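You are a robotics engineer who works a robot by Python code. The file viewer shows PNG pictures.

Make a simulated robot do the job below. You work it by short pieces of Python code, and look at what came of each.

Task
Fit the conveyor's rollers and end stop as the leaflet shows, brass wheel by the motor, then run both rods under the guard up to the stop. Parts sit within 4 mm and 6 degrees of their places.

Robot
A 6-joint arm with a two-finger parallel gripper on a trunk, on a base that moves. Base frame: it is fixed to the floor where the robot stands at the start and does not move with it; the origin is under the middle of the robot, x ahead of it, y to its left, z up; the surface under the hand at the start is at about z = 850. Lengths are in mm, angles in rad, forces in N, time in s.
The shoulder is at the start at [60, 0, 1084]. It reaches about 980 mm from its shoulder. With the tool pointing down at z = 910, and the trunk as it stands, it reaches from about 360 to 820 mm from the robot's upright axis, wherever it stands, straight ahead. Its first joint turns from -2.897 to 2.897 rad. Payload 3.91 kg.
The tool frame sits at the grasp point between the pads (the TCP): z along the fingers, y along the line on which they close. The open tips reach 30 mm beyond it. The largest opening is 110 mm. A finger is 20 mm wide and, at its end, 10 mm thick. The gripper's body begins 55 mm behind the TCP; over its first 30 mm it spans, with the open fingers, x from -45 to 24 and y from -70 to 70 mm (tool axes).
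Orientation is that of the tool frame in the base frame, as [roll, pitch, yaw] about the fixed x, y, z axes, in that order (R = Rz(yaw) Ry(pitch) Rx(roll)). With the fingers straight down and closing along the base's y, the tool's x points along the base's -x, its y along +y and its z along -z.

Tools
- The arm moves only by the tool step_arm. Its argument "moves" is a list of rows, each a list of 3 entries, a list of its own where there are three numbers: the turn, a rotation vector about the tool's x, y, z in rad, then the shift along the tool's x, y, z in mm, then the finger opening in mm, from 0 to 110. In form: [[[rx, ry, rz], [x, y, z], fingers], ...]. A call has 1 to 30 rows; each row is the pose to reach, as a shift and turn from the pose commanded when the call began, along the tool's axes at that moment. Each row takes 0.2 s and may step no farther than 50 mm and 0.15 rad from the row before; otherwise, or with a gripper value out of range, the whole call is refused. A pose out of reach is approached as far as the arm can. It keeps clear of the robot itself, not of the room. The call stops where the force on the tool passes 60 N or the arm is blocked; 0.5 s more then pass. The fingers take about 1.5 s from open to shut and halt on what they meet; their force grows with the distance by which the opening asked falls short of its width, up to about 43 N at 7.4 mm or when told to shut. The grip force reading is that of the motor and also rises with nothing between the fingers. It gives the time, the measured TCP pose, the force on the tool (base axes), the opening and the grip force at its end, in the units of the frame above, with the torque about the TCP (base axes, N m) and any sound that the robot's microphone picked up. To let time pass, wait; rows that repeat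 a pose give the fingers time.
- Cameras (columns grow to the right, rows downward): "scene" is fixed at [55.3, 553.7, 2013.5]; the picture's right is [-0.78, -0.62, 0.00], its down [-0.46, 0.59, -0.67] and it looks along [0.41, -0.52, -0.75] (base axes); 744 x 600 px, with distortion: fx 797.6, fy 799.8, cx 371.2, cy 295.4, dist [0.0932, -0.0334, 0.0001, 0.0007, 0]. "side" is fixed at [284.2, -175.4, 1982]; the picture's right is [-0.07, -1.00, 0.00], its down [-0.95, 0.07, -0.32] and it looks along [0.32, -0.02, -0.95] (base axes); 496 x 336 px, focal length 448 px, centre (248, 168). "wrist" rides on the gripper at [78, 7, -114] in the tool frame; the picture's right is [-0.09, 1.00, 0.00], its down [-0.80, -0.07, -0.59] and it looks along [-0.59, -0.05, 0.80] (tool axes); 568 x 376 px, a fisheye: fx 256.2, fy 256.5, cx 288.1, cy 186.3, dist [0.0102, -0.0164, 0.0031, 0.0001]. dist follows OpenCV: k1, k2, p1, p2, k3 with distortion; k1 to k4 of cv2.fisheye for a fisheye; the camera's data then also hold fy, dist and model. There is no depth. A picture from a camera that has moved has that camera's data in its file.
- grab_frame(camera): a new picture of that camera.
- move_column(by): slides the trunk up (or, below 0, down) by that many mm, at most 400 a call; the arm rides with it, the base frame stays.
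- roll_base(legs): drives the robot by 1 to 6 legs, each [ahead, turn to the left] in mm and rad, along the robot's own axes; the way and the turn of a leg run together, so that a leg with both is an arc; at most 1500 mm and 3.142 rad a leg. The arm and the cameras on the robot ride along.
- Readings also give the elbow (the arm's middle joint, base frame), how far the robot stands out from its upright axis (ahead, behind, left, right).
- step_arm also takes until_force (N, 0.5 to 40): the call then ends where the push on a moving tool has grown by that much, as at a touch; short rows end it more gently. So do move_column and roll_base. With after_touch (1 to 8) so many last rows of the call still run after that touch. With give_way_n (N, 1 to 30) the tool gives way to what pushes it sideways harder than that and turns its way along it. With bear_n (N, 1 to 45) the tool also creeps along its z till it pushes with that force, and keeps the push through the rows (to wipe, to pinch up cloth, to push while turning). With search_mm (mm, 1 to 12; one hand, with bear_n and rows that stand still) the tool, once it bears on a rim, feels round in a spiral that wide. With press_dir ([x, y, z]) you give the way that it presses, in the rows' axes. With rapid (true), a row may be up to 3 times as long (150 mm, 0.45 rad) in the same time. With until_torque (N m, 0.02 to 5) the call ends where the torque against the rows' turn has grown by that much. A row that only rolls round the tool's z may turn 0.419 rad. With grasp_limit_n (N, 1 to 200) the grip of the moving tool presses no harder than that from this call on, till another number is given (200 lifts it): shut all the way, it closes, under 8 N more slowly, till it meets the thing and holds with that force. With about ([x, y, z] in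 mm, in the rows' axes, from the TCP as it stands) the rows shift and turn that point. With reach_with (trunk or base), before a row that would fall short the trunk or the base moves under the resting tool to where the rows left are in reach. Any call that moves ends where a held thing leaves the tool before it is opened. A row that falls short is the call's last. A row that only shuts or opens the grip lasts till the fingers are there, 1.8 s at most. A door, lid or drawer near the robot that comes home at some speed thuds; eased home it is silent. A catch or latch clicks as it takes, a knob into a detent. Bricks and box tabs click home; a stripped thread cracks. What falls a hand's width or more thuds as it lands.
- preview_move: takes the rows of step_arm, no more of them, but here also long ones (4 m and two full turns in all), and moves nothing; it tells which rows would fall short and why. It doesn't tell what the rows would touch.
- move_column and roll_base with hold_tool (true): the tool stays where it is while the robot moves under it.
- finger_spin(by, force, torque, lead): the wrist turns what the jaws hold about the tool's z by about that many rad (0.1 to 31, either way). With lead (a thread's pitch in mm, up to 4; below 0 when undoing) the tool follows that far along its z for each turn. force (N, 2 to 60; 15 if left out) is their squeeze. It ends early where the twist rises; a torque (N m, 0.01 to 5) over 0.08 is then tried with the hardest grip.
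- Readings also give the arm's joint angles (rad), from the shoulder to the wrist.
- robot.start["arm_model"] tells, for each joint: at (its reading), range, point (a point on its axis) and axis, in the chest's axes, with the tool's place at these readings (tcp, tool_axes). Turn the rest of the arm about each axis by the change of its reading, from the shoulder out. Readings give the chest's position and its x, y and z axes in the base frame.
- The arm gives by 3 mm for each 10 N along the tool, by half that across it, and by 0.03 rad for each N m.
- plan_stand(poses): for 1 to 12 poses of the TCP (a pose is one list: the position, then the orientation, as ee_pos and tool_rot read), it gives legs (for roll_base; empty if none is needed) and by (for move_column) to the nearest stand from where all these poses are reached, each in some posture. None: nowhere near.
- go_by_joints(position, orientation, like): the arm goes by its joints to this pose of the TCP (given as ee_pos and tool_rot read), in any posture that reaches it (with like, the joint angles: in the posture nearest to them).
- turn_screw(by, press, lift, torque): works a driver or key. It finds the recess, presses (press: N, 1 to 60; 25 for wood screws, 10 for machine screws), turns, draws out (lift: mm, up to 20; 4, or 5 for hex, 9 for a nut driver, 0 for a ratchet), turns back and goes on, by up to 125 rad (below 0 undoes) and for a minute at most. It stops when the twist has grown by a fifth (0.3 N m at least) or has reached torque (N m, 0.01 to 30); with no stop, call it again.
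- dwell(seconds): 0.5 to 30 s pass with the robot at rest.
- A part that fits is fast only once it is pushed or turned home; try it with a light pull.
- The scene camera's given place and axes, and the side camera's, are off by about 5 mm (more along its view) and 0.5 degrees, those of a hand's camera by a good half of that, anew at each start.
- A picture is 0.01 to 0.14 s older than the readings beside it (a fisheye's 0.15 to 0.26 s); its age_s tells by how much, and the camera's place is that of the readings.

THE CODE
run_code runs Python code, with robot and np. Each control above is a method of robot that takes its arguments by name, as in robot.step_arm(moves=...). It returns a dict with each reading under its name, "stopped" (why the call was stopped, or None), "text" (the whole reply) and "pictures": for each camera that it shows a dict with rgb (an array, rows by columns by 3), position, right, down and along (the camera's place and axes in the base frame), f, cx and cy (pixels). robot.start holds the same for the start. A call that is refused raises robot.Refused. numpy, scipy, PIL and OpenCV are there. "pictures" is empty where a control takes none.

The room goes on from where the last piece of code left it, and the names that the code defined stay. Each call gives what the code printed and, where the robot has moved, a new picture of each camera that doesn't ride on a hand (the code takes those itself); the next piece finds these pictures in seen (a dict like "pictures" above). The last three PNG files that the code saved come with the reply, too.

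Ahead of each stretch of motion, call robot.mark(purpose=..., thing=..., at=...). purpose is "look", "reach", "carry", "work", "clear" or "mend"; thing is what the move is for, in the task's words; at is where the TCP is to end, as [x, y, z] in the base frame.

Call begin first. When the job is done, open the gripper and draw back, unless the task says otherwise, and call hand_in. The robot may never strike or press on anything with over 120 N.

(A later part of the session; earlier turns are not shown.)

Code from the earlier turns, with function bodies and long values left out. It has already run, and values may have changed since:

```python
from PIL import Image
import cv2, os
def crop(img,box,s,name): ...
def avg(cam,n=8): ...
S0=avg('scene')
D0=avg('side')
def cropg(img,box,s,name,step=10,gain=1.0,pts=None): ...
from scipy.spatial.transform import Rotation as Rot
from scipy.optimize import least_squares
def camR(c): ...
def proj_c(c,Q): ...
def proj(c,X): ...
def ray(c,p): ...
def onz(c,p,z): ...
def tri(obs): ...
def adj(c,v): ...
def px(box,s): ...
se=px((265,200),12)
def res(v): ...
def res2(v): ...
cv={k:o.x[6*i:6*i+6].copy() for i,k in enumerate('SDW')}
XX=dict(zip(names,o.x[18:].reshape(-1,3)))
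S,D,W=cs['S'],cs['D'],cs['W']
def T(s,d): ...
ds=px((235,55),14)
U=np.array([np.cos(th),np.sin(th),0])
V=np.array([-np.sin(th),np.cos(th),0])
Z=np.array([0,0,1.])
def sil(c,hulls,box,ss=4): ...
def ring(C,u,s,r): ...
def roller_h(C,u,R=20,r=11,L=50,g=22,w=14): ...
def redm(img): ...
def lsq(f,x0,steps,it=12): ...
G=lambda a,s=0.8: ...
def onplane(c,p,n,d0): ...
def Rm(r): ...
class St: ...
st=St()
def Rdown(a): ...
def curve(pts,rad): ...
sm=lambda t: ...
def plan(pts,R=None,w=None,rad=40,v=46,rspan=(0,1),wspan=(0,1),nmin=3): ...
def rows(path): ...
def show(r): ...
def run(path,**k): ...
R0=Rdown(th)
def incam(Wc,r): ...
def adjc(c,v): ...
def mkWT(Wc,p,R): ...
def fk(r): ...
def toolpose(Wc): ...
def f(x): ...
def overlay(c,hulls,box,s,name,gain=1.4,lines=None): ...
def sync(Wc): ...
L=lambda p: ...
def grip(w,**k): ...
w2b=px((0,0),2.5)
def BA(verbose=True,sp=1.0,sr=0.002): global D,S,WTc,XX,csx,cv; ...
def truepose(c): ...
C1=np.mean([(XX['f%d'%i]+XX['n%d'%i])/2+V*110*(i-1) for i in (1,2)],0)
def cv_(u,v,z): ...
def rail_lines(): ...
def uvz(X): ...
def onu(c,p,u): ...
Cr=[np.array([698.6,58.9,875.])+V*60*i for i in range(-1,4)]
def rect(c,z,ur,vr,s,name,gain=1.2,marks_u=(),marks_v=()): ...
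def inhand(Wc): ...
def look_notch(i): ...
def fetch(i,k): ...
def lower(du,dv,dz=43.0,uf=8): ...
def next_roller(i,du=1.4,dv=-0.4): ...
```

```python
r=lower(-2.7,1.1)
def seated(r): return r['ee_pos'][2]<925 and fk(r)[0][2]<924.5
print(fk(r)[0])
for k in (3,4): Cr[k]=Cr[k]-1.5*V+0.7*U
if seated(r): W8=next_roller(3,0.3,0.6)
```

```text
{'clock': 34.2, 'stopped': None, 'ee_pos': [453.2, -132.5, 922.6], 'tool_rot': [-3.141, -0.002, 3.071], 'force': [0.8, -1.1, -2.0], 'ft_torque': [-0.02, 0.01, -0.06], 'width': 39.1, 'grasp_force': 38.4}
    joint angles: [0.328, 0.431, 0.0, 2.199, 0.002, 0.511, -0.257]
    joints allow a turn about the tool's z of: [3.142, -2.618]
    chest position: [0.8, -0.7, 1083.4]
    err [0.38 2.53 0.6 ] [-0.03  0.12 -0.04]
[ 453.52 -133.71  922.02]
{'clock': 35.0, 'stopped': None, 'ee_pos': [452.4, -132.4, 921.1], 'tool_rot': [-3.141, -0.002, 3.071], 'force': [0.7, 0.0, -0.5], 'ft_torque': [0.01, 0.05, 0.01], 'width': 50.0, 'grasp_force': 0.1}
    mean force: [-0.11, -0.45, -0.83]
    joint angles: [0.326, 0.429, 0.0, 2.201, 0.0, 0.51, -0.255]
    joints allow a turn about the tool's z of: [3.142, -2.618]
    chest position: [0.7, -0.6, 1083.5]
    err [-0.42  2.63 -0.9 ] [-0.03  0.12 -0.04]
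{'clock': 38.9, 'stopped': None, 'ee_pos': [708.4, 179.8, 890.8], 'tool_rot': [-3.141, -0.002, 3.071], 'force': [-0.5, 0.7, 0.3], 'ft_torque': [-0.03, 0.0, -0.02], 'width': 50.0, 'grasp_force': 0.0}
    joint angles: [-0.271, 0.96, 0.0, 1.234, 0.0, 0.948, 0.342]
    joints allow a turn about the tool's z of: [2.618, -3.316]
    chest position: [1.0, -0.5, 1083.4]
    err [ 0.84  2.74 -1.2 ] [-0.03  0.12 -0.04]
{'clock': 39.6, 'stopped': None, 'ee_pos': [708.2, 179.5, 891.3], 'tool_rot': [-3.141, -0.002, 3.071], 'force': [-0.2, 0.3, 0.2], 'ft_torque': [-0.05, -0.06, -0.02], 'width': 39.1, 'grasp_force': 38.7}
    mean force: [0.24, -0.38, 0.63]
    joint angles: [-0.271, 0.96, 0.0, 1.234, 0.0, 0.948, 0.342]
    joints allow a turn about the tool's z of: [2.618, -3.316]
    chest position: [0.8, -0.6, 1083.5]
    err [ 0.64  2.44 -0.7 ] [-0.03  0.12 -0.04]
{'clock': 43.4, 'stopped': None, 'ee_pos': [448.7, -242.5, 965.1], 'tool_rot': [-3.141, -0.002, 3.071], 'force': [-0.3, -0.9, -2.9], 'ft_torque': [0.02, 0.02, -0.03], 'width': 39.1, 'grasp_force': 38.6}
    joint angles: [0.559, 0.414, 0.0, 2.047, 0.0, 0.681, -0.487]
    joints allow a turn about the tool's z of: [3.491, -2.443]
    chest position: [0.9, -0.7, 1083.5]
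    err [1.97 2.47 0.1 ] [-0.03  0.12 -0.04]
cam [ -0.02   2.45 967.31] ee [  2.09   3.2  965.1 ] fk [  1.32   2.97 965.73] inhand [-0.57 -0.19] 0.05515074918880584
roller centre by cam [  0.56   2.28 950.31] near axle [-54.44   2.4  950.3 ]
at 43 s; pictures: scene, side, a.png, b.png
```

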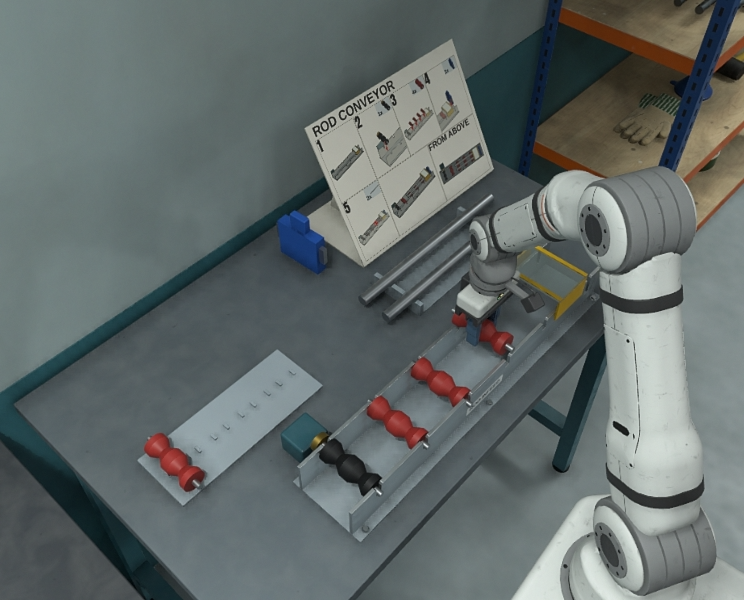

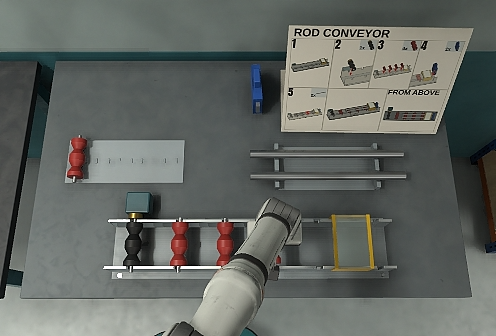

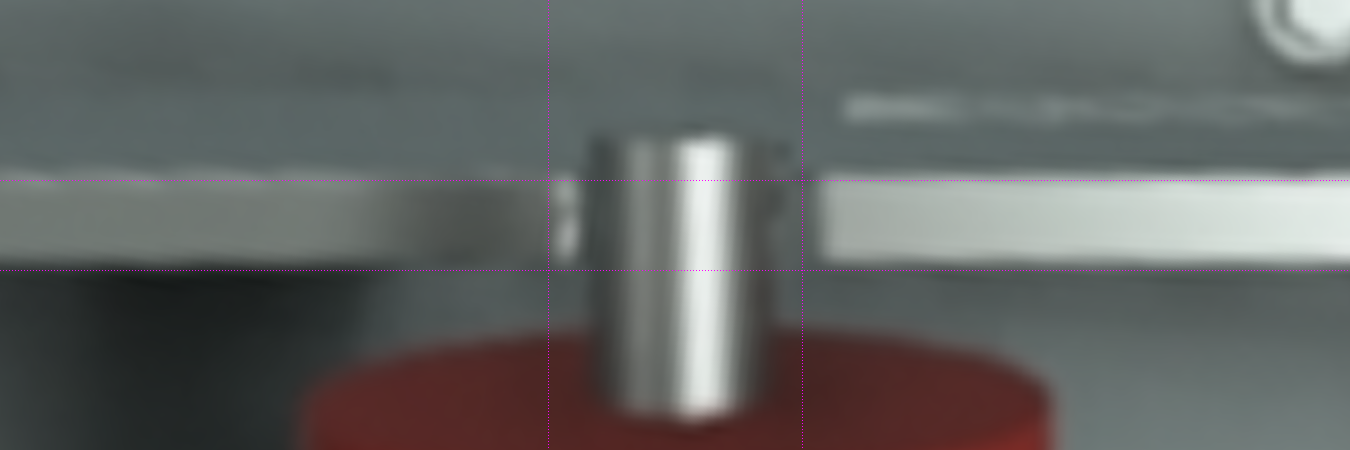

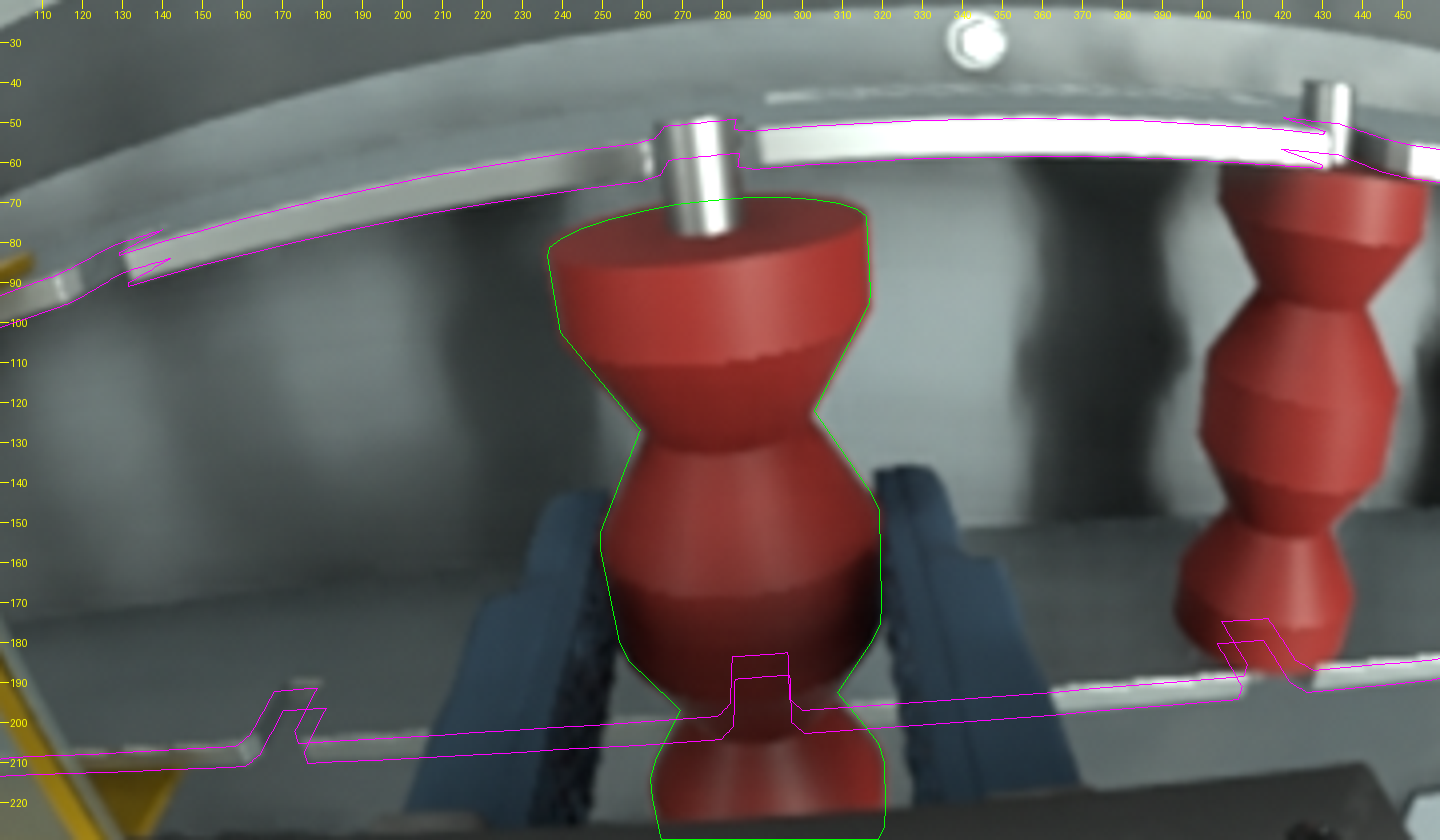

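```python
print('guard',uvz(XX['g1']),uvz(XX['g3']),uvz(XX['g2']),uvz(XX['g4']),'n5',uvz(XX['n5']),uvz(XX['f5']),'slot',uvz(XX['ns']),uvz(XX['fs']))
r=lower(-1.0,-0.9); print(fk(r)[0])
R5=Rot.from_rotvec(-U*np.radians(22)).as_matrix()@R0; print(R5[:,2])
if seated(r):
    robot.mark(purpose='clear',thing='red roller',at=L(st.p)); grip(50)
    if fetch(4,4):
        hv=cv_(-0.3,-440+12,949)-R5[:,2]*17
        robot.mark(purpose='carry',thing='red roller',at=L(cv_(0,-440,905)-R5[:,2]*17))
        pa=plan([[st.p[0],st.p[1],1015],hv+[0,0,50]+V*20,hv],R5,rad=[80,45],v=46,rspan=(0.2,0.85))
        t=robot.preview_move(moves=rows(pa))['text']; print(len(pa),t)
        if 'every row' in t:
            r=run(pa); W9=look_notch(4)
            cropg(W9['rgb'],(0,0,568,376),2.5,'c.png',gain=1.3,step=20)
```

```text
guard [  61.7  -472.97  955.3 ] [ -62.9  -472.86  955.27] [  61.63 -553.14  955.34] [ -61.86 -552.64  955.38] n5 [ -55.19 -439.24  920.92] [  54.79 -438.7   920.85] slot [ -55.67 -580.21  920.85] [  54.36 -580.9   920.87]
{'clock': 46.0, 'stopped': None, 'ee_pos': [447.1, -244.8, 922.9], 'tool_rot': [-3.141, -0.002, 3.071], 'force': [0.1, 1.3, -1.2], 'ft_torque': [-0.03, -0.01, 0.01], 'width': 39.1, 'grasp_force': 38.6}
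    joint angles: [0.562, 0.496, 0.0, 2.068, 0.0, 0.578, -0.492]
    joints allow a turn about the tool's z of: [3.491, -2.443]
    chest position: [0.9, -0.7, 1083.4]
    err [1.43 1.   0.9 ] [-0.03  0.12 -0.04]
[ 446.83 -243.62  922.98]
[-0.03 -0.37 -0.93]
{'clock': 46.8, 'stopped': None, 'ee_pos': [445.6, -243.8, 922.7], 'tool_rot': [-3.141, -0.002, 3.071], 'force': [-0.5, 0.3, 0.1], 'ft_torque': [0.0, -0.01, -0.01], 'width': 49.9, 'grasp_force': 0.1}
    mean force: [0.04, -0.08, -0.66]
    joint angles: [0.565, 0.496, 0.0, 2.068, 0.0, 0.578, -0.494]
    joints allow a turn about the tool's z of: [3.491, -2.443]
    chest position: [0.7, -0.6, 1083.5]
    err [-0.07  2.    0.7 ] [-0.03  0.12 -0.04]
{'clock': 51.3, 'stopped': None, 'ee_pos': [712.6, 239.9, 892.8], 'tool_rot': [-3.141, -0.002, 3.071], 'force': [-0.2, -0.7, 0.6], 'ft_torque': [0.0, 0.01, 0.01], 'width': 49.9, 'grasp_force': 0.0}
    joint angles: [-0.353, 1.021, 0.0, 1.105, 0.0, 1.016, 0.424]
    joints allow a turn about the tool's z of: [2.443, -3.316]
    chest position: [0.8, -0.6, 1083.4]
    err [0.85 2.98 0.8 ] [-0.03  0.12 -0.04]
{'clock': 52.1, 'stopped': None, 'ee_pos': [713.0, 239.4, 892.3], 'tool_rot': [-3.139, -0.001, 3.07], 'force': [-0.5, -2.5, -0.4], 'ft_torque': [-0.02, -0.01, 0.0], 'width': 39.1, 'grasp_force': 38.4}
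    mean force: [-0.17, -0.72, 0.2]
    joint angles: [-0.353, 1.023, 0.0, 1.103, 0.0, 1.018, 0.424]
    joints allow a turn about the tool's z of: [2.443, -3.316]
    chest position: [0.8, -0.7, 1083.4]
    err [1.25 2.48 0.3 ] [-0.14  0.07 -0.1 ]
20 every row is in reach
{'clock': 56.5, 'stopped': None, 'ee_pos': [442.5, -335.8, 964.1], 'tool_rot': [-2.757, -0.002, 3.073], 'force': [-0.1, -0.5, -1.6], 'ft_torque': [-0.01, 0.01, 0.01], 'width': 39.1, 'grasp_force': 39.0}
    joint angles: [0.588, 0.457, 0.0, 2.03, -0.663, 0.557, 0.031]
    joints allow a turn about the tool's z of: [2.967, -2.967]
    chest position: [0.9, -0.7, 1083.5]
    err [ 2.8   1.13 -0.66] [-0.03  0.12  0.07]
cam [  0.08  19.72 965.46] ee [  2.41  19.7  964.1 ] fk [  2.02  20.49 965.21] inhand [ 0.52 -0.2 ] 0.05609734891914599
roller centre by cam [ -0.48  13.16 949.77] near axle [-55.48  12.99 949.98]
at 57 s; pictures: scene, side, a.png, b.png, c.png
```

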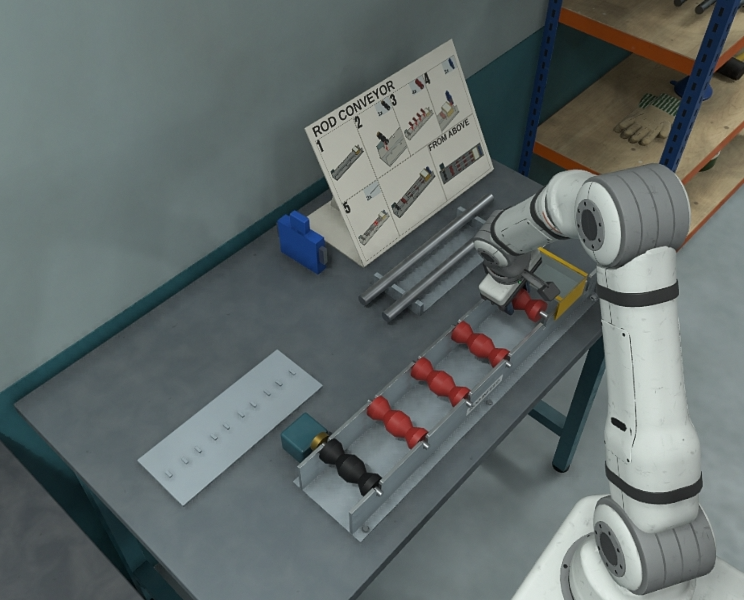

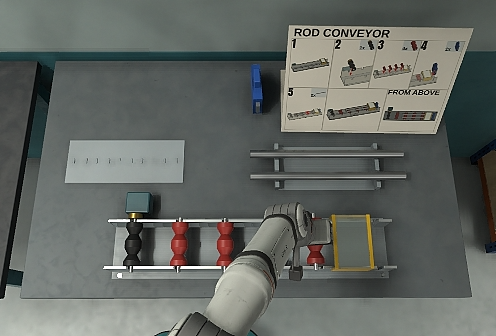

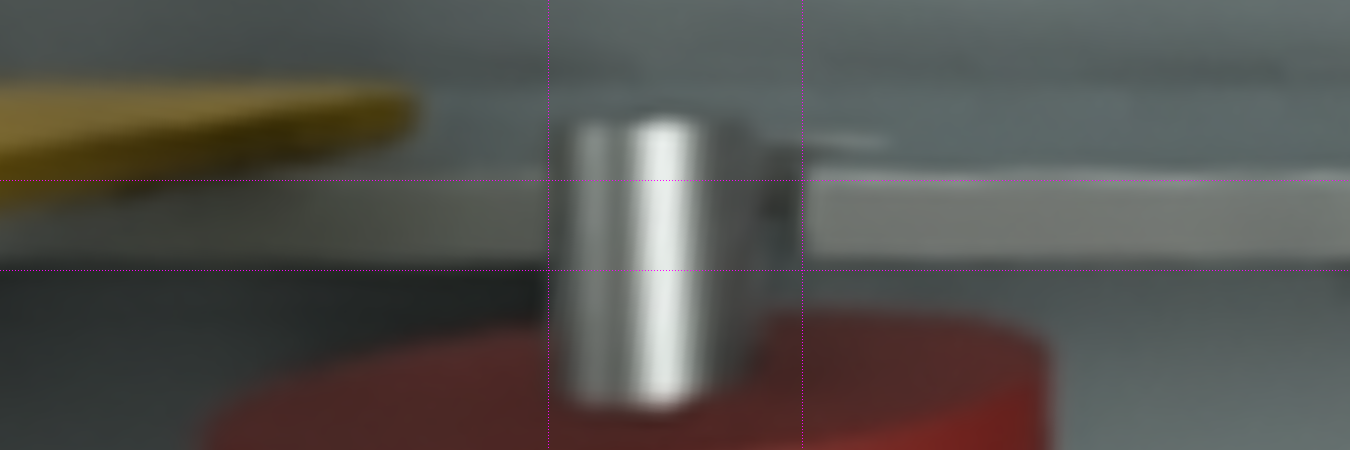

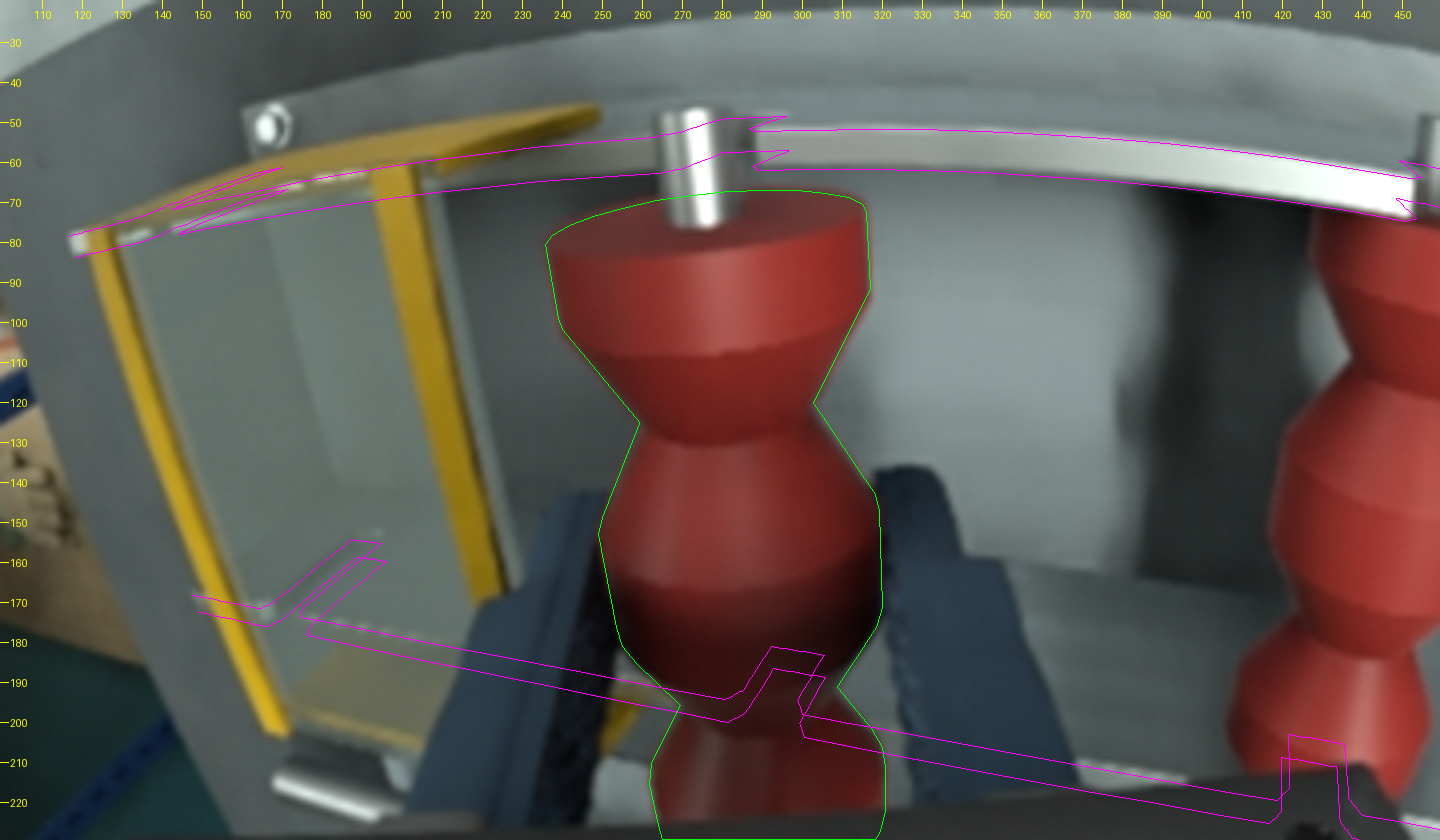

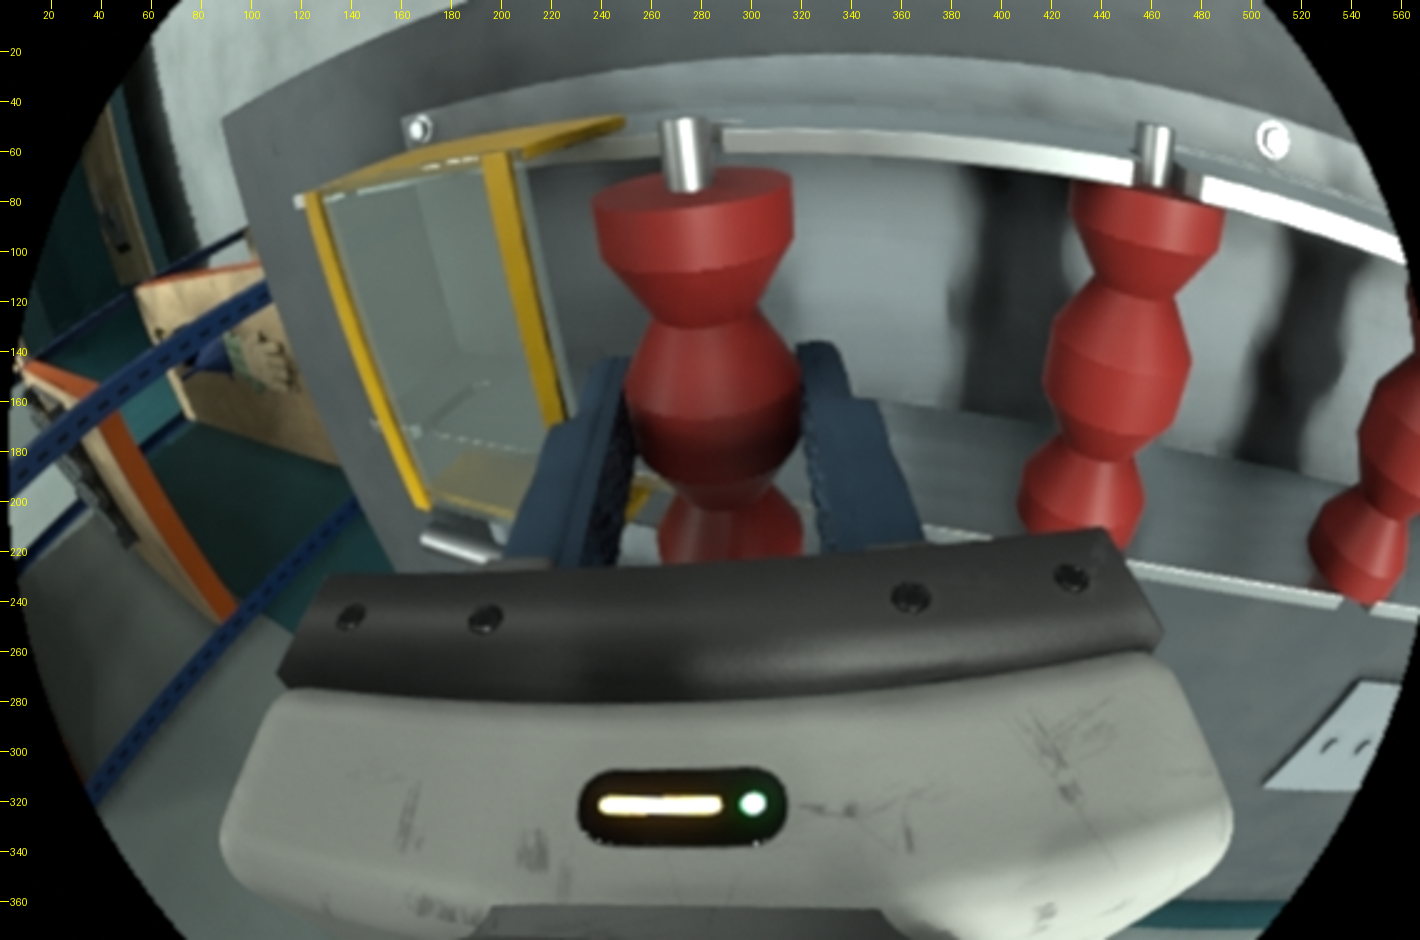

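```python
p0=st.p.copy()
pa=[(p0+V*dv-Z*dz,st.R.copy(),st.w) for dv,dz in [(-2,3),(-5,7),(-8,11),(-11,15),(-12.5,19),(-12.5,24),(-12.5,29),(-12.5,34),(-12.5,38),(-12.5,41),(-12.5,43),(-12.5,44.3),(-12.5,44.3)]]
r=run(pa,until_force=8); print(uvz(fk(r)[0]+17*R5[:,2]))
W10=avg('wrist',4); c=adjc(W10,cv['W'])
overlay(c,roller_h(cv_(0,-439.3,905.5),U,20,11.5,50,24,16),(100,20,460,230),4,'b.png',gain=1.3,lines=rail_lines())
```

```text
{'clock': 59.3, 'stopped': None, 'ee_pos': [440.0, -347.7, 919.7], 'tool_rot': [-2.757, -0.002, 3.073], 'force': [0.9, -0.1, -1.1], 'ft_torque': [0.0, -0.04, 0.0], 'width': 39.1, 'grasp_force': 38.1}
    joint angles: [0.613, 0.553, 0.0, 2.03, -0.775, 0.476, 0.138]
    joints allow a turn about the tool's z of: [2.793, -3.142]
    chest position: [0.8, -0.7, 1083.5]
    err [ 1.17  1.7  -0.76] [-0.03  0.12  0.07]
[   0.01 -438.28  904.45]
at 59 s; pictures: scene, side, b.png
```

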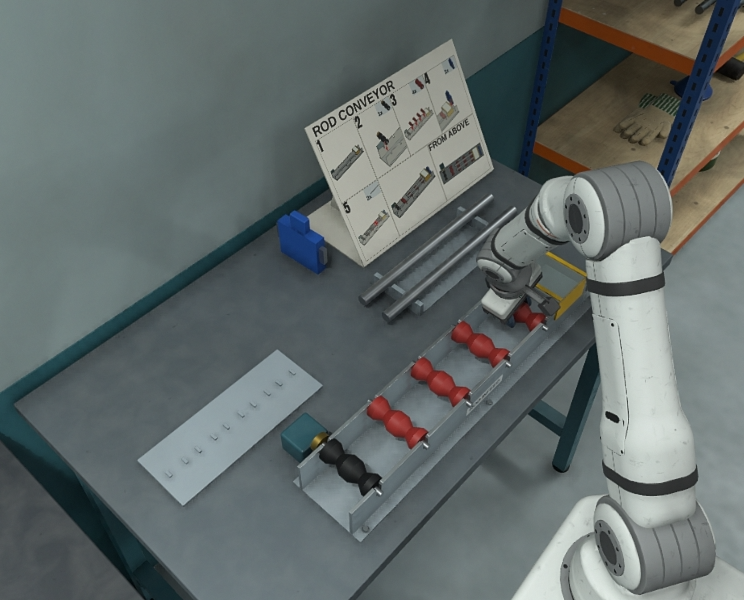

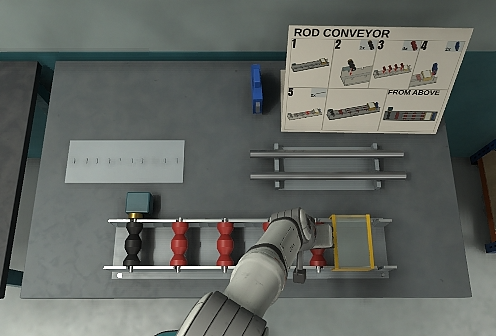

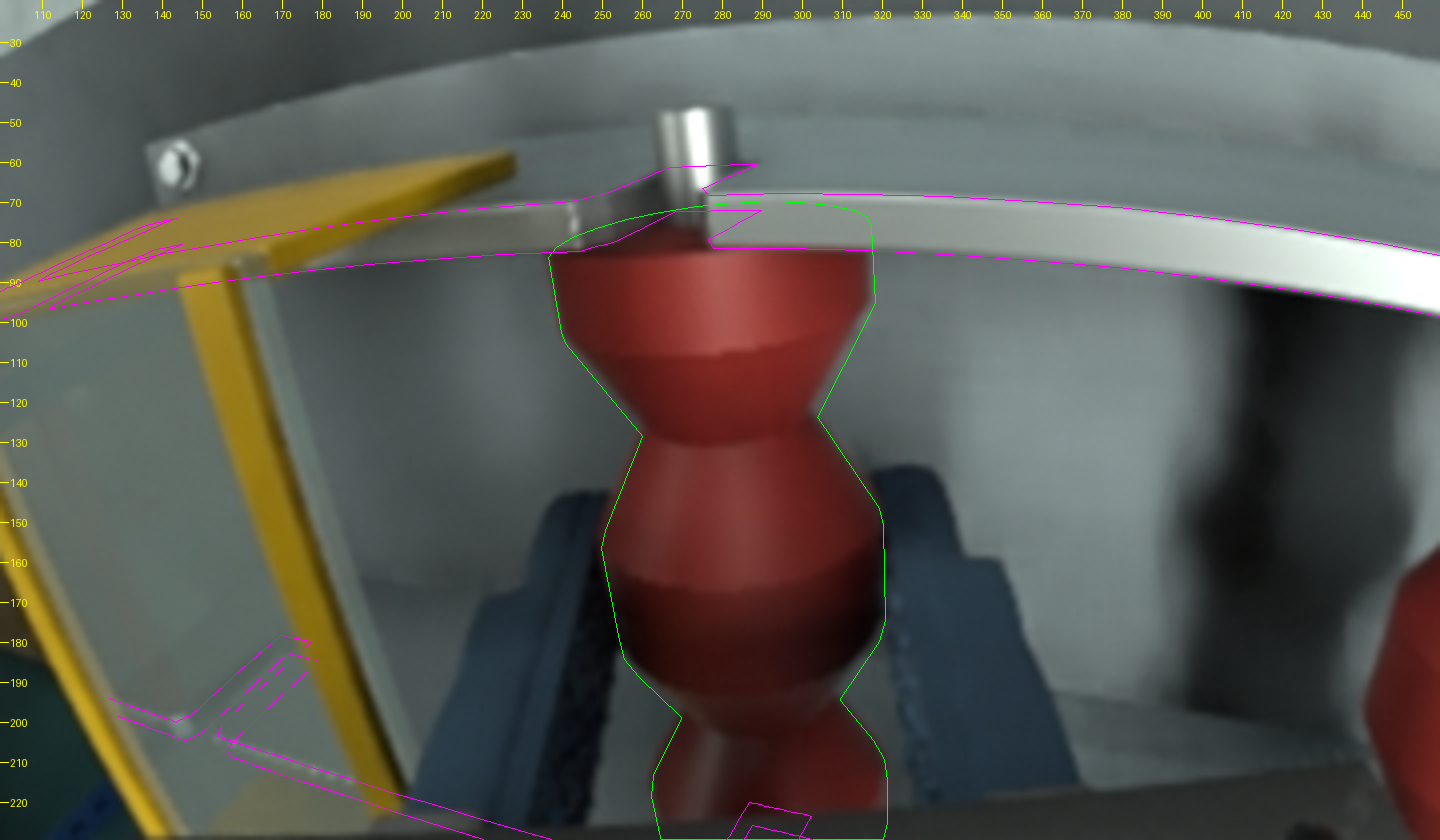

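```python
def boxh(C,u,a,b,z0,z1,off=0):
    v=np.cross(Z,u); return np.array([C+u*(off+i*a)+v*j*b+Z*z for i in (-1,1) for j in (-1,1) for z in (z0,z1)])
def stop_h(C,u,a=50,b=12,h=88,ha=20,hb=7,hh=120): return [boxh(C,u,a,b,0,h),boxh(C,u,ha,hb,h,hh)]
def bluem(img):
    r,b=img[...,0],img[...,2]; return np.clip(((b-r)/(r+b+1)-0.08)/0.5,0,1)
bS=(268,203,335,282); bD=(244,58,268,118)
mS=bluem(S0['rgb'])[bS[1]:bS[3],bS[0]:bS[2]]; mD=bluem(D0['rgb'])[bD[1]:bD[3],bD[0]:bD[2]]
SP={'h1':((300,168),(265,195)),'h2':((355,120),(337,195)),'h3':((475,275),(272,378)),'h4':((530,222),(350,378)),'b3':((610,525),(250,617)),'b4':((708,447),(385,617)),'b1':((148,255),(222,130)),'b2':((245,172),(350,130)),'b5':((635,898),(250,830))}
def mod(x):
    u=np.array([np.cos(x[2]),np.sin(x[2]),0]); v=np.cross(Z,u); C=np.array([x[0],x[1],0]); a,b,h,ha,hb,hh=x[3:9]
    return dict(h1=C+u*ha+v*hb+Z*hh,h2=C+u*ha-v*hb+Z*hh,h3=C-u*ha+v*hb+Z*hh,h4=C-u*ha-v*hb+Z*hh,b1=C+u*a+v*b+Z*h,b2=C+u*a-v*b+Z*h,b3=C-u*a+v*b+Z*h,b4=C-u*a-v*b+Z*h,b5=C-u*a+v*b+Z*849.5,b6=C+u*a+v*b+Z*849.5)
def f(x):
    m=mod(x); r=[]
    for k,(s,d) in SP.items(): r+=list(proj(S,m[k])[0]-se(*s))+list(proj(D,m[k])[0]-ds(*d))
    return np.r_[r,proj(S,m['b6'])[0]-se(193,620)]
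o=least_squares(f,[866,-244,-0.03,50,12,938,20,7,970]); xs=o.x; print(xs,np.degrees(xs[2]),np.std(o.fun))
us=np.array([np.cos(xs[2]),np.sin(xs[2]),0]); vs=np.cross(Z,us); Cs=np.array([xs[0],xs[1],849.5])
for q in [(700,612),(712,782),(648,585)]:
    X=onplane(S,se(*q),vs,Cs@vs+5); print('tab',(X-Cs)@us,X[2]-849.5)
print('leaflet top left',tri([(S,np.array([304.5,127.5])),(D,np.array([288.5,24.5]))]),'top right',tri([(S,np.array([451.5,38.5])),(D,np.array([473.5,27.7]))]))
print('leaflet bottom',tri([(S,np.array([363.5,266.5])),(D,np.array([280.5,131.5]))]),tri([(S,np.array([493.5,168])),(D,np.array([435.5,133.7]))]))
overlay(adj(S0,cv['S']),stop_h(Cs,us,xs[3],xs[4],xs[5]-849.5,xs[6],xs[7],xs[8]-849.5),(265,200,345,285),10,'a.png')
for tilt in (25,30,35):
    Rs=Rot.from_rotvec(-vs*np.radians(tilt)).as_matrix()@Rdown(xs[2]); g=np.array([xs[0],xs[1],956.])-Rs[:,2]*18
    print(tilt,g,Rs[:,2],robot.preview_move(moves=rows([(st.p-R5[:,2]*80,R5,48),(g+Z*60,Rs,40),(g,Rs,40)]))['text'])
```

```text
[ 868.2  -242.7    -0.01   50.99   11.89  937.23   18.98    6.87  969.92] -0.8248613780368675 0.27392873172893956
tab -63.04350499080315 71.31905386282983
tab -63.38596946656972 32.15041925081391
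tab -51.734165110139905 70.20600458867102
leaflet top left (array([ 907.48, -315.93, 1114.91]), [array([-0.1, -0.1]), array([0. , 0.1])]) top right (array([ 870.85, -735.56, 1112.8 ]), [array([-0.1, -0.1]), array([0. , 0.1])])
leaflet bottom (array([ 756.5 , -301.72,  854.7 ]), [array([0.3, 0.2]), array([-0.1, -0.2])]) (array([ 718.8 , -719.52,  857.71]), [array([0.2, 0.1]), array([-0.1, -0.2])])
25 [ 860.59 -242.59  972.31] [ 0.42 -0.01 -0.91] every row is in reach
30 [ 859.2  -242.57  971.59] [ 0.5  -0.01 -0.87] every row is in reach
35 [ 857.87 -242.56  970.74] [ 0.57 -0.01 -0.82] every row is in reach
at 59 s; pictures: scene, side, a.png
```

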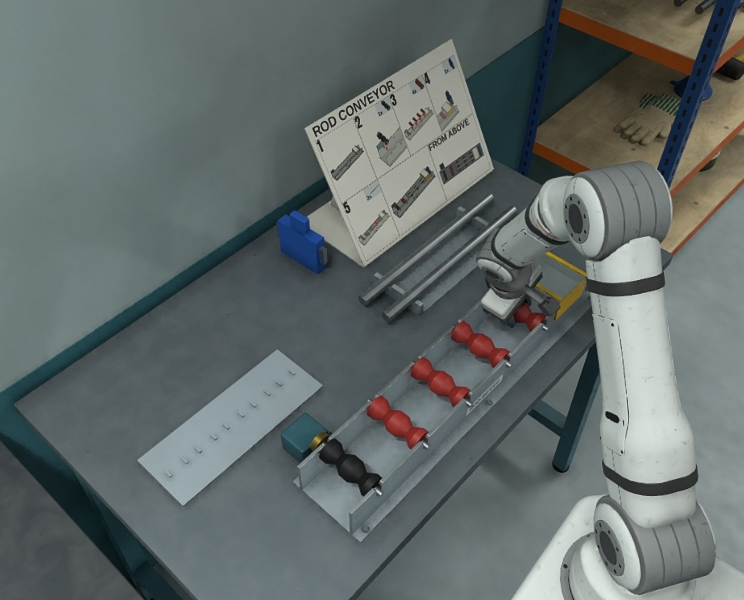

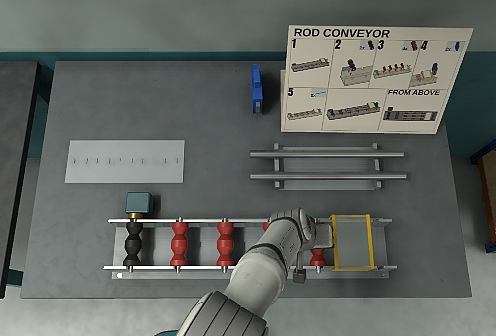

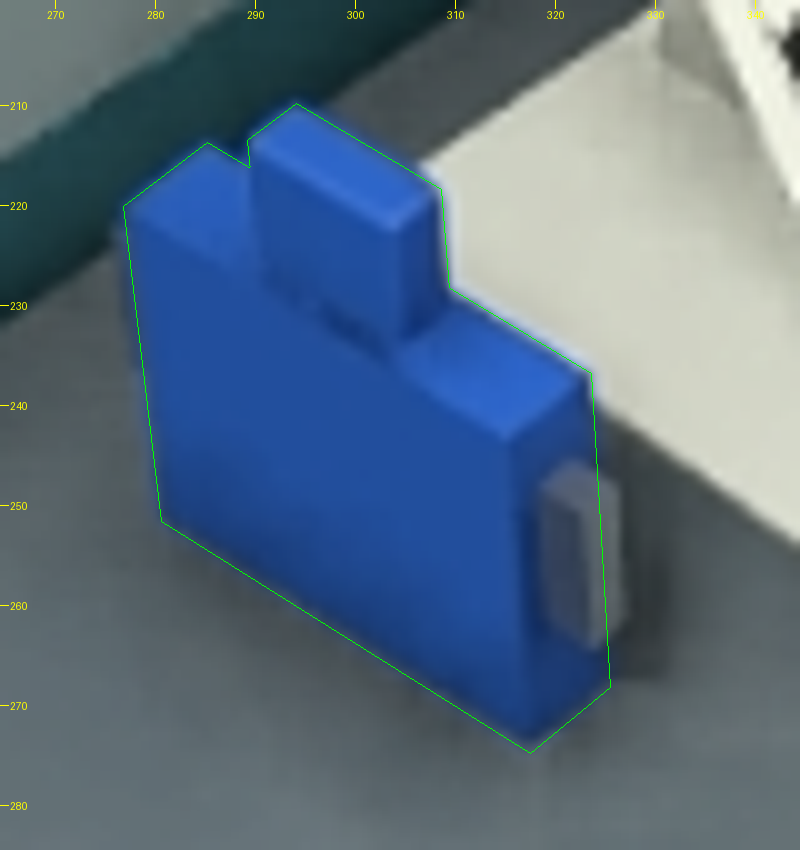

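```python
tilt=np.radians(32)
Rs=Rot.from_rotvec(-vs*tilt).as_matrix()@Rdown(xs[2])
off=np.array([-0.3,-1.5,0])   # my tracked command reads this much off the true pose
gs=np.array([xs[0],xs[1],957.])-Rs[:,2]*18+off
pre=gs-Rs[:,2]*55
robot.mark(purpose='clear',thing='red roller',at=L(st.p)); grip(47)
pa=plan([st.p-R5[:,2]*110,pre-Rs[:,2]*60+[-30,5,0],pre],Rs,36,rad=[45,60],v=44,rspan=(0.15,0.85),wspan=(0.25,0.8))
t=robot.preview_move(moves=rows(pa))['text']; print(len(pa),t)
if 'every row' in t:
    robot.mark(purpose='reach',thing='end stop',at=L(gs))
    r=run(pa); W11=avg('wrist'); c=adjc(W11,cv['W']); print(truepose(c)[0],fk(r)[0],pre-off)
    overlay(c,stop_h(Cs,us,xs[3],xs[4],xs[5]-849.5,xs[6],xs[7],xs[8]-849.5),(190,0,390,230),5,'a.png',gain=1.5)
    cropg(W11['rgb'],(0,0,568,376),2.5,'c.png',gain=1.3,step=20)
```

```text
{'clock': 60.1, 'stopped': None, 'ee_pos': [440.2, -347.7, 919.5], 'tool_rot': [-2.757, -0.002, 3.073], 'force': [0.8, 0.0, 0.4], 'ft_torque': [-0.02, -0.03, -0.01], 'width': 46.9, 'grasp_force': 0.1}
    mean force: [0.01, -0.06, -0.29]
    joint angles: [0.613, 0.555, 0.0, 2.028, -0.775, 0.476, 0.138]
    joints allow a turn about the tool's z of: [2.793, -3.142]
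    chest position: [0.7, -0.6, 1083.5]
    err [ 1.37  1.7  -0.96] [-0.03  0.12  0.07]
15 every row is in reach
{'clock': 63.5, 'stopped': None, 'ee_pos': [828.3, -241.0, 1019.3], 'tool_rot': [-3.141, 0.558, 3.129], 'force': [-0.7, 0.1, -0.9], 'ft_torque': [-0.02, 0.01, 0.02], 'width': 38.2, 'grasp_force': 0.1}
    joint angles: [0.349, 0.93, 0.0, 1.011, 0.278, 0.688, -0.504]
    joints allow a turn about the tool's z of: [3.491, -2.443]
    chest position: [0.9, -0.6, 1083.5]
    err [-0.92  2.65  0.39] [-0.03  0.03  0.09]
[ 826.57 -241.45 1020.03] [ 827.85 -241.43 1019.73] [ 829.52 -242.15 1018.91]
at 64 s; pictures: scene, side, a.png, c.png
```

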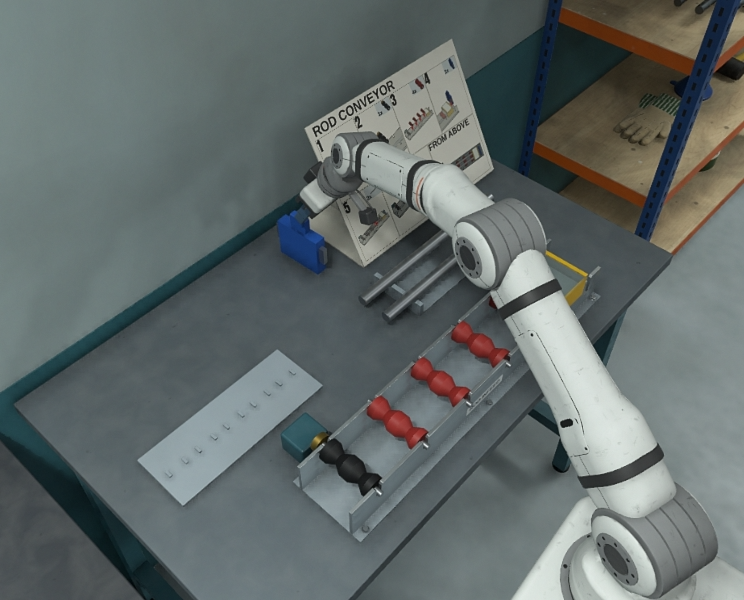

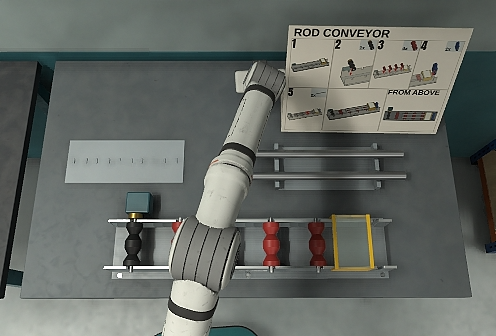

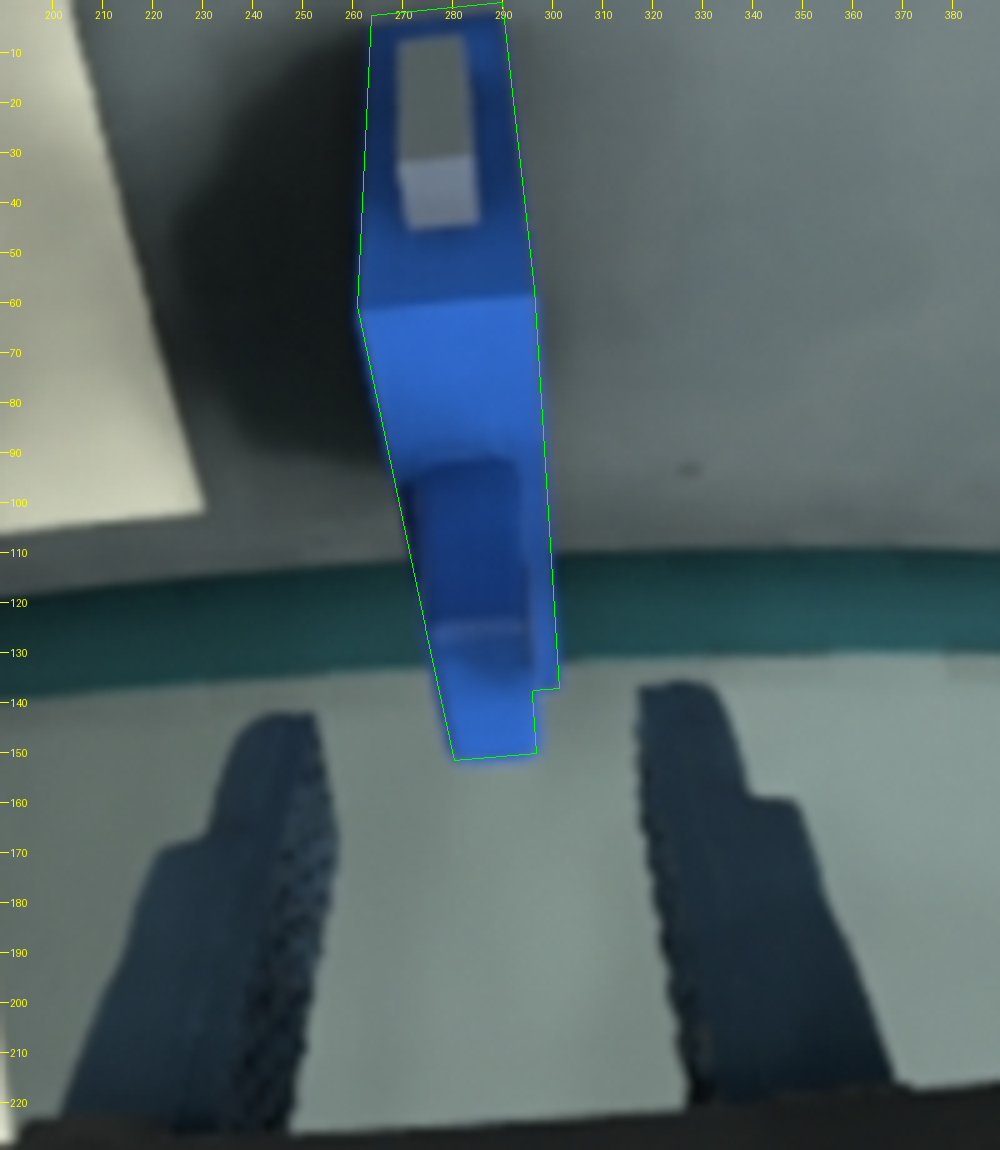

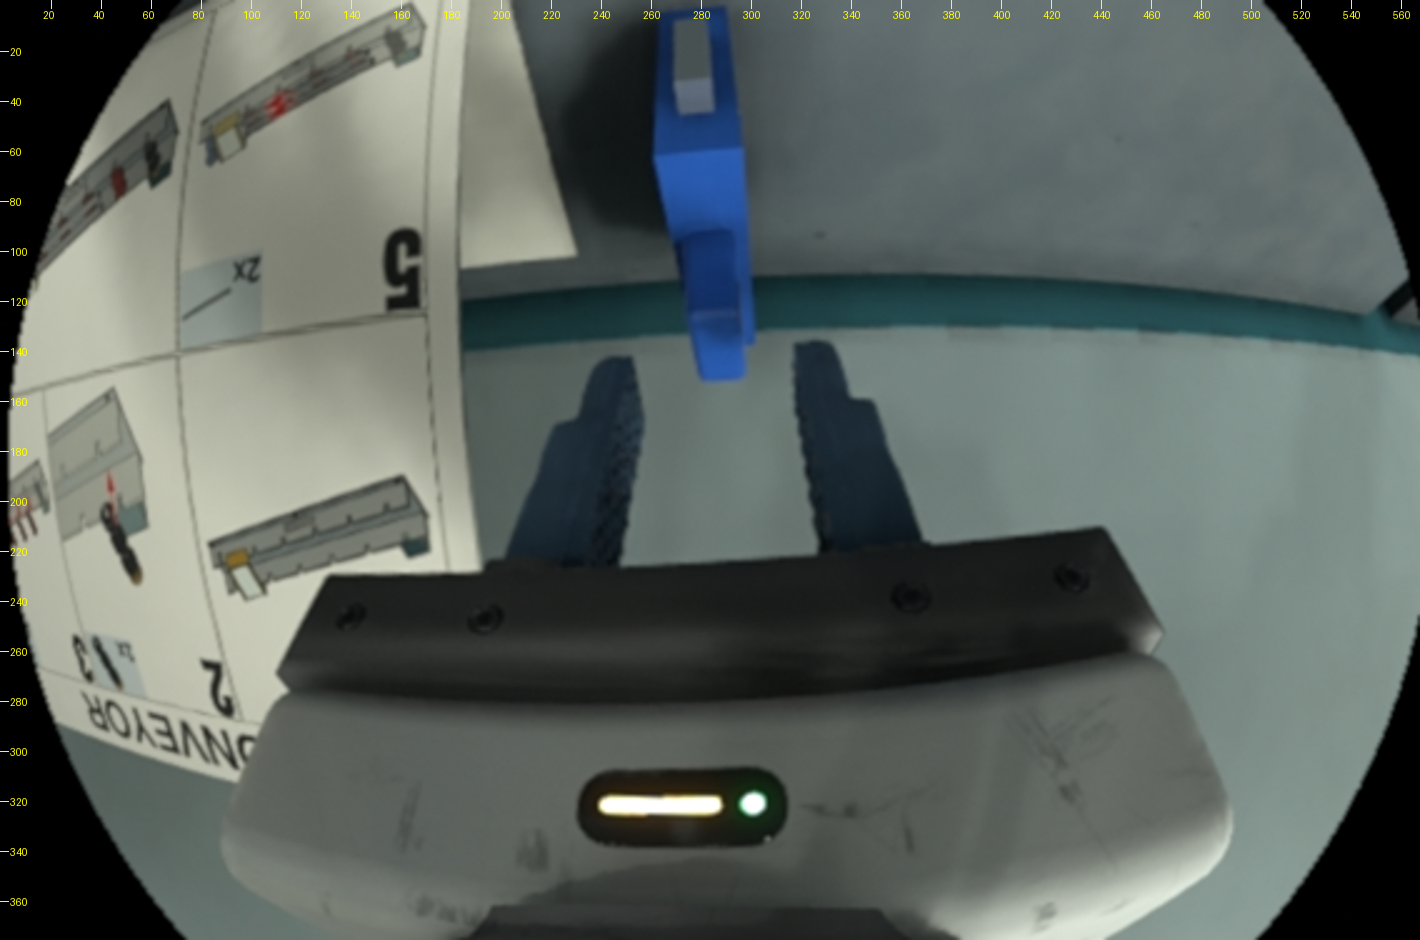

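```python
for q in [(328,575),(1103,527)]: print('body',onplane(WTc,w2b(*q),np.array([0,0,1.]),-55))
for q in [(278,670),(1165,635),(220,840),(1232,820)]: print('body',onplane(WTc,w2b(*q),np.array([1.,0,0]),24))
A,B,C_,E=np.array([756.5,-301.72,854.7]),np.array([907.48,-315.93,1114.91]),np.array([870.85,-735.56,1112.8]),np.array([718.8,-719.52,857.71])
for t in np.linspace(0.3,1,8): print(Rs.T@(A+(B-A)*t-(gs-off)))
e1=(E-A)/np.linalg.norm(E-A); e2=(B-A)/np.linalg.norm(B-A)
aa,bb=np.meshgrid(np.arange(-10,260,1/5),np.arange(150,-5,-1/5)); X=A+aa.reshape(-1,1)*e1+bb.reshape(-1,1)*e2
p=proj(c,X).reshape(*aa.shape,2).astype(np.float32)
Image.fromarray(np.clip(cv2.remap(W11['rgb'].astype(np.float32),p[...,0],p[...,1],cv2.INTER_CUBIC)*1.4,0,255).astype(np.uint8)).save('a.png')
```

```text
body [ 19.63 -55.7  -55.  ]
body [ 20.01  55.43 -55.  ]
body [ 24.   -50.7  -76.13]
body [ 24.   52.3 -76.9]
body [ 24.   -48.33 -99.74]
body [ 24.    50.4  -99.54]
[ 68.38 -64.23   3.85]
[ 41.77 -65.43 -10.2 ]
[ 15.16 -66.64 -24.26]
[-11.45 -67.84 -38.32]
[-38.06 -69.04 -52.37]
[-64.67 -70.25 -66.43]
[-91.27 -71.45 -80.49]
[-117.88  -72.65  -94.54]
at 64 s; pictures: a.png
```

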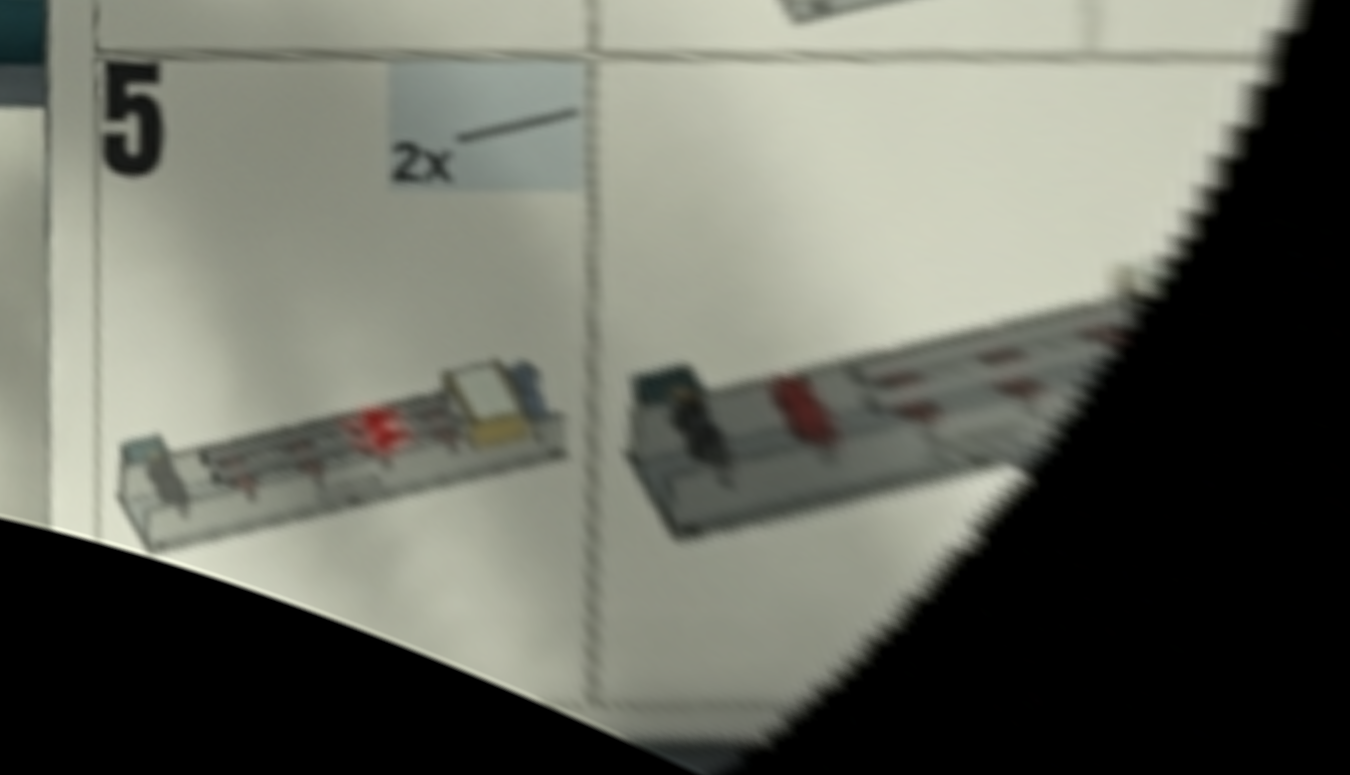

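```python
g=st.p+np.array([2.0,-0.8,-0.9])+Rs[:,2]*55
r=run(plan([g],Rs,30,v=18))
if not r['stopped'] and np.linalg.norm(r['force'])<4:
    r=grip(3); W12=avg('wrist'); c=adjc(W12,cv['W']); print(truepose(c)[0],fk(r)[0],gs-off); r12=r
    overlay(c,stop_h(Cs,us,xs[3],xs[4],xs[5]-849.5,xs[6],xs[7],xs[8]-849.5),(190,0,390,230),5,'a.png',gain=1.5)
```

```text
{'clock': 65.2, 'stopped': None, 'ee_pos': [862.8, -242.3, 973.3], 'tool_rot': [3.141, 0.556, 3.129], 'force': [-0.2, -0.4, -0.8], 'ft_torque': [0.03, 0.01, 0.02], 'width': 30.1, 'grasp_force': 0.0}
    joint angles: [0.335, 1.093, 0.0, 0.819, 0.258, 0.717, -0.473]
    joints allow a turn about the tool's z of: [3.491, -2.443]
    chest position: [0.8, -0.6, 1083.5]
    err [2.44 2.57 1.94] [0.03 0.14 0.12]
{'clock': 66.0, 'stopped': None, 'ee_pos': [863.1, -242.1, 972.8], 'tool_rot': [3.139, 0.553, 3.129], 'force': [0.6, 0.6, 0.1], 'ft_torque': [0.04, 0.11, -0.03], 'width': 15.8, 'grasp_force': 43.1}
    mean force: [0.17, 0.04, -0.2]
    joint angles: [0.335, 1.093, 0.0, 0.817, 0.258, 0.717, -0.473]
    joints allow a turn about the tool's z of: [3.491, -2.443]
    chest position: [0.9, -0.6, 1083.4]
    err [2.74 2.77 1.44] [0.13 0.31 0.18]
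[ 860.56 -243.34  972.26] [ 861.17 -242.53  972.18] [ 858.66 -242.57  972.26]
at 66 s; pictures: scene, side, a.png
```

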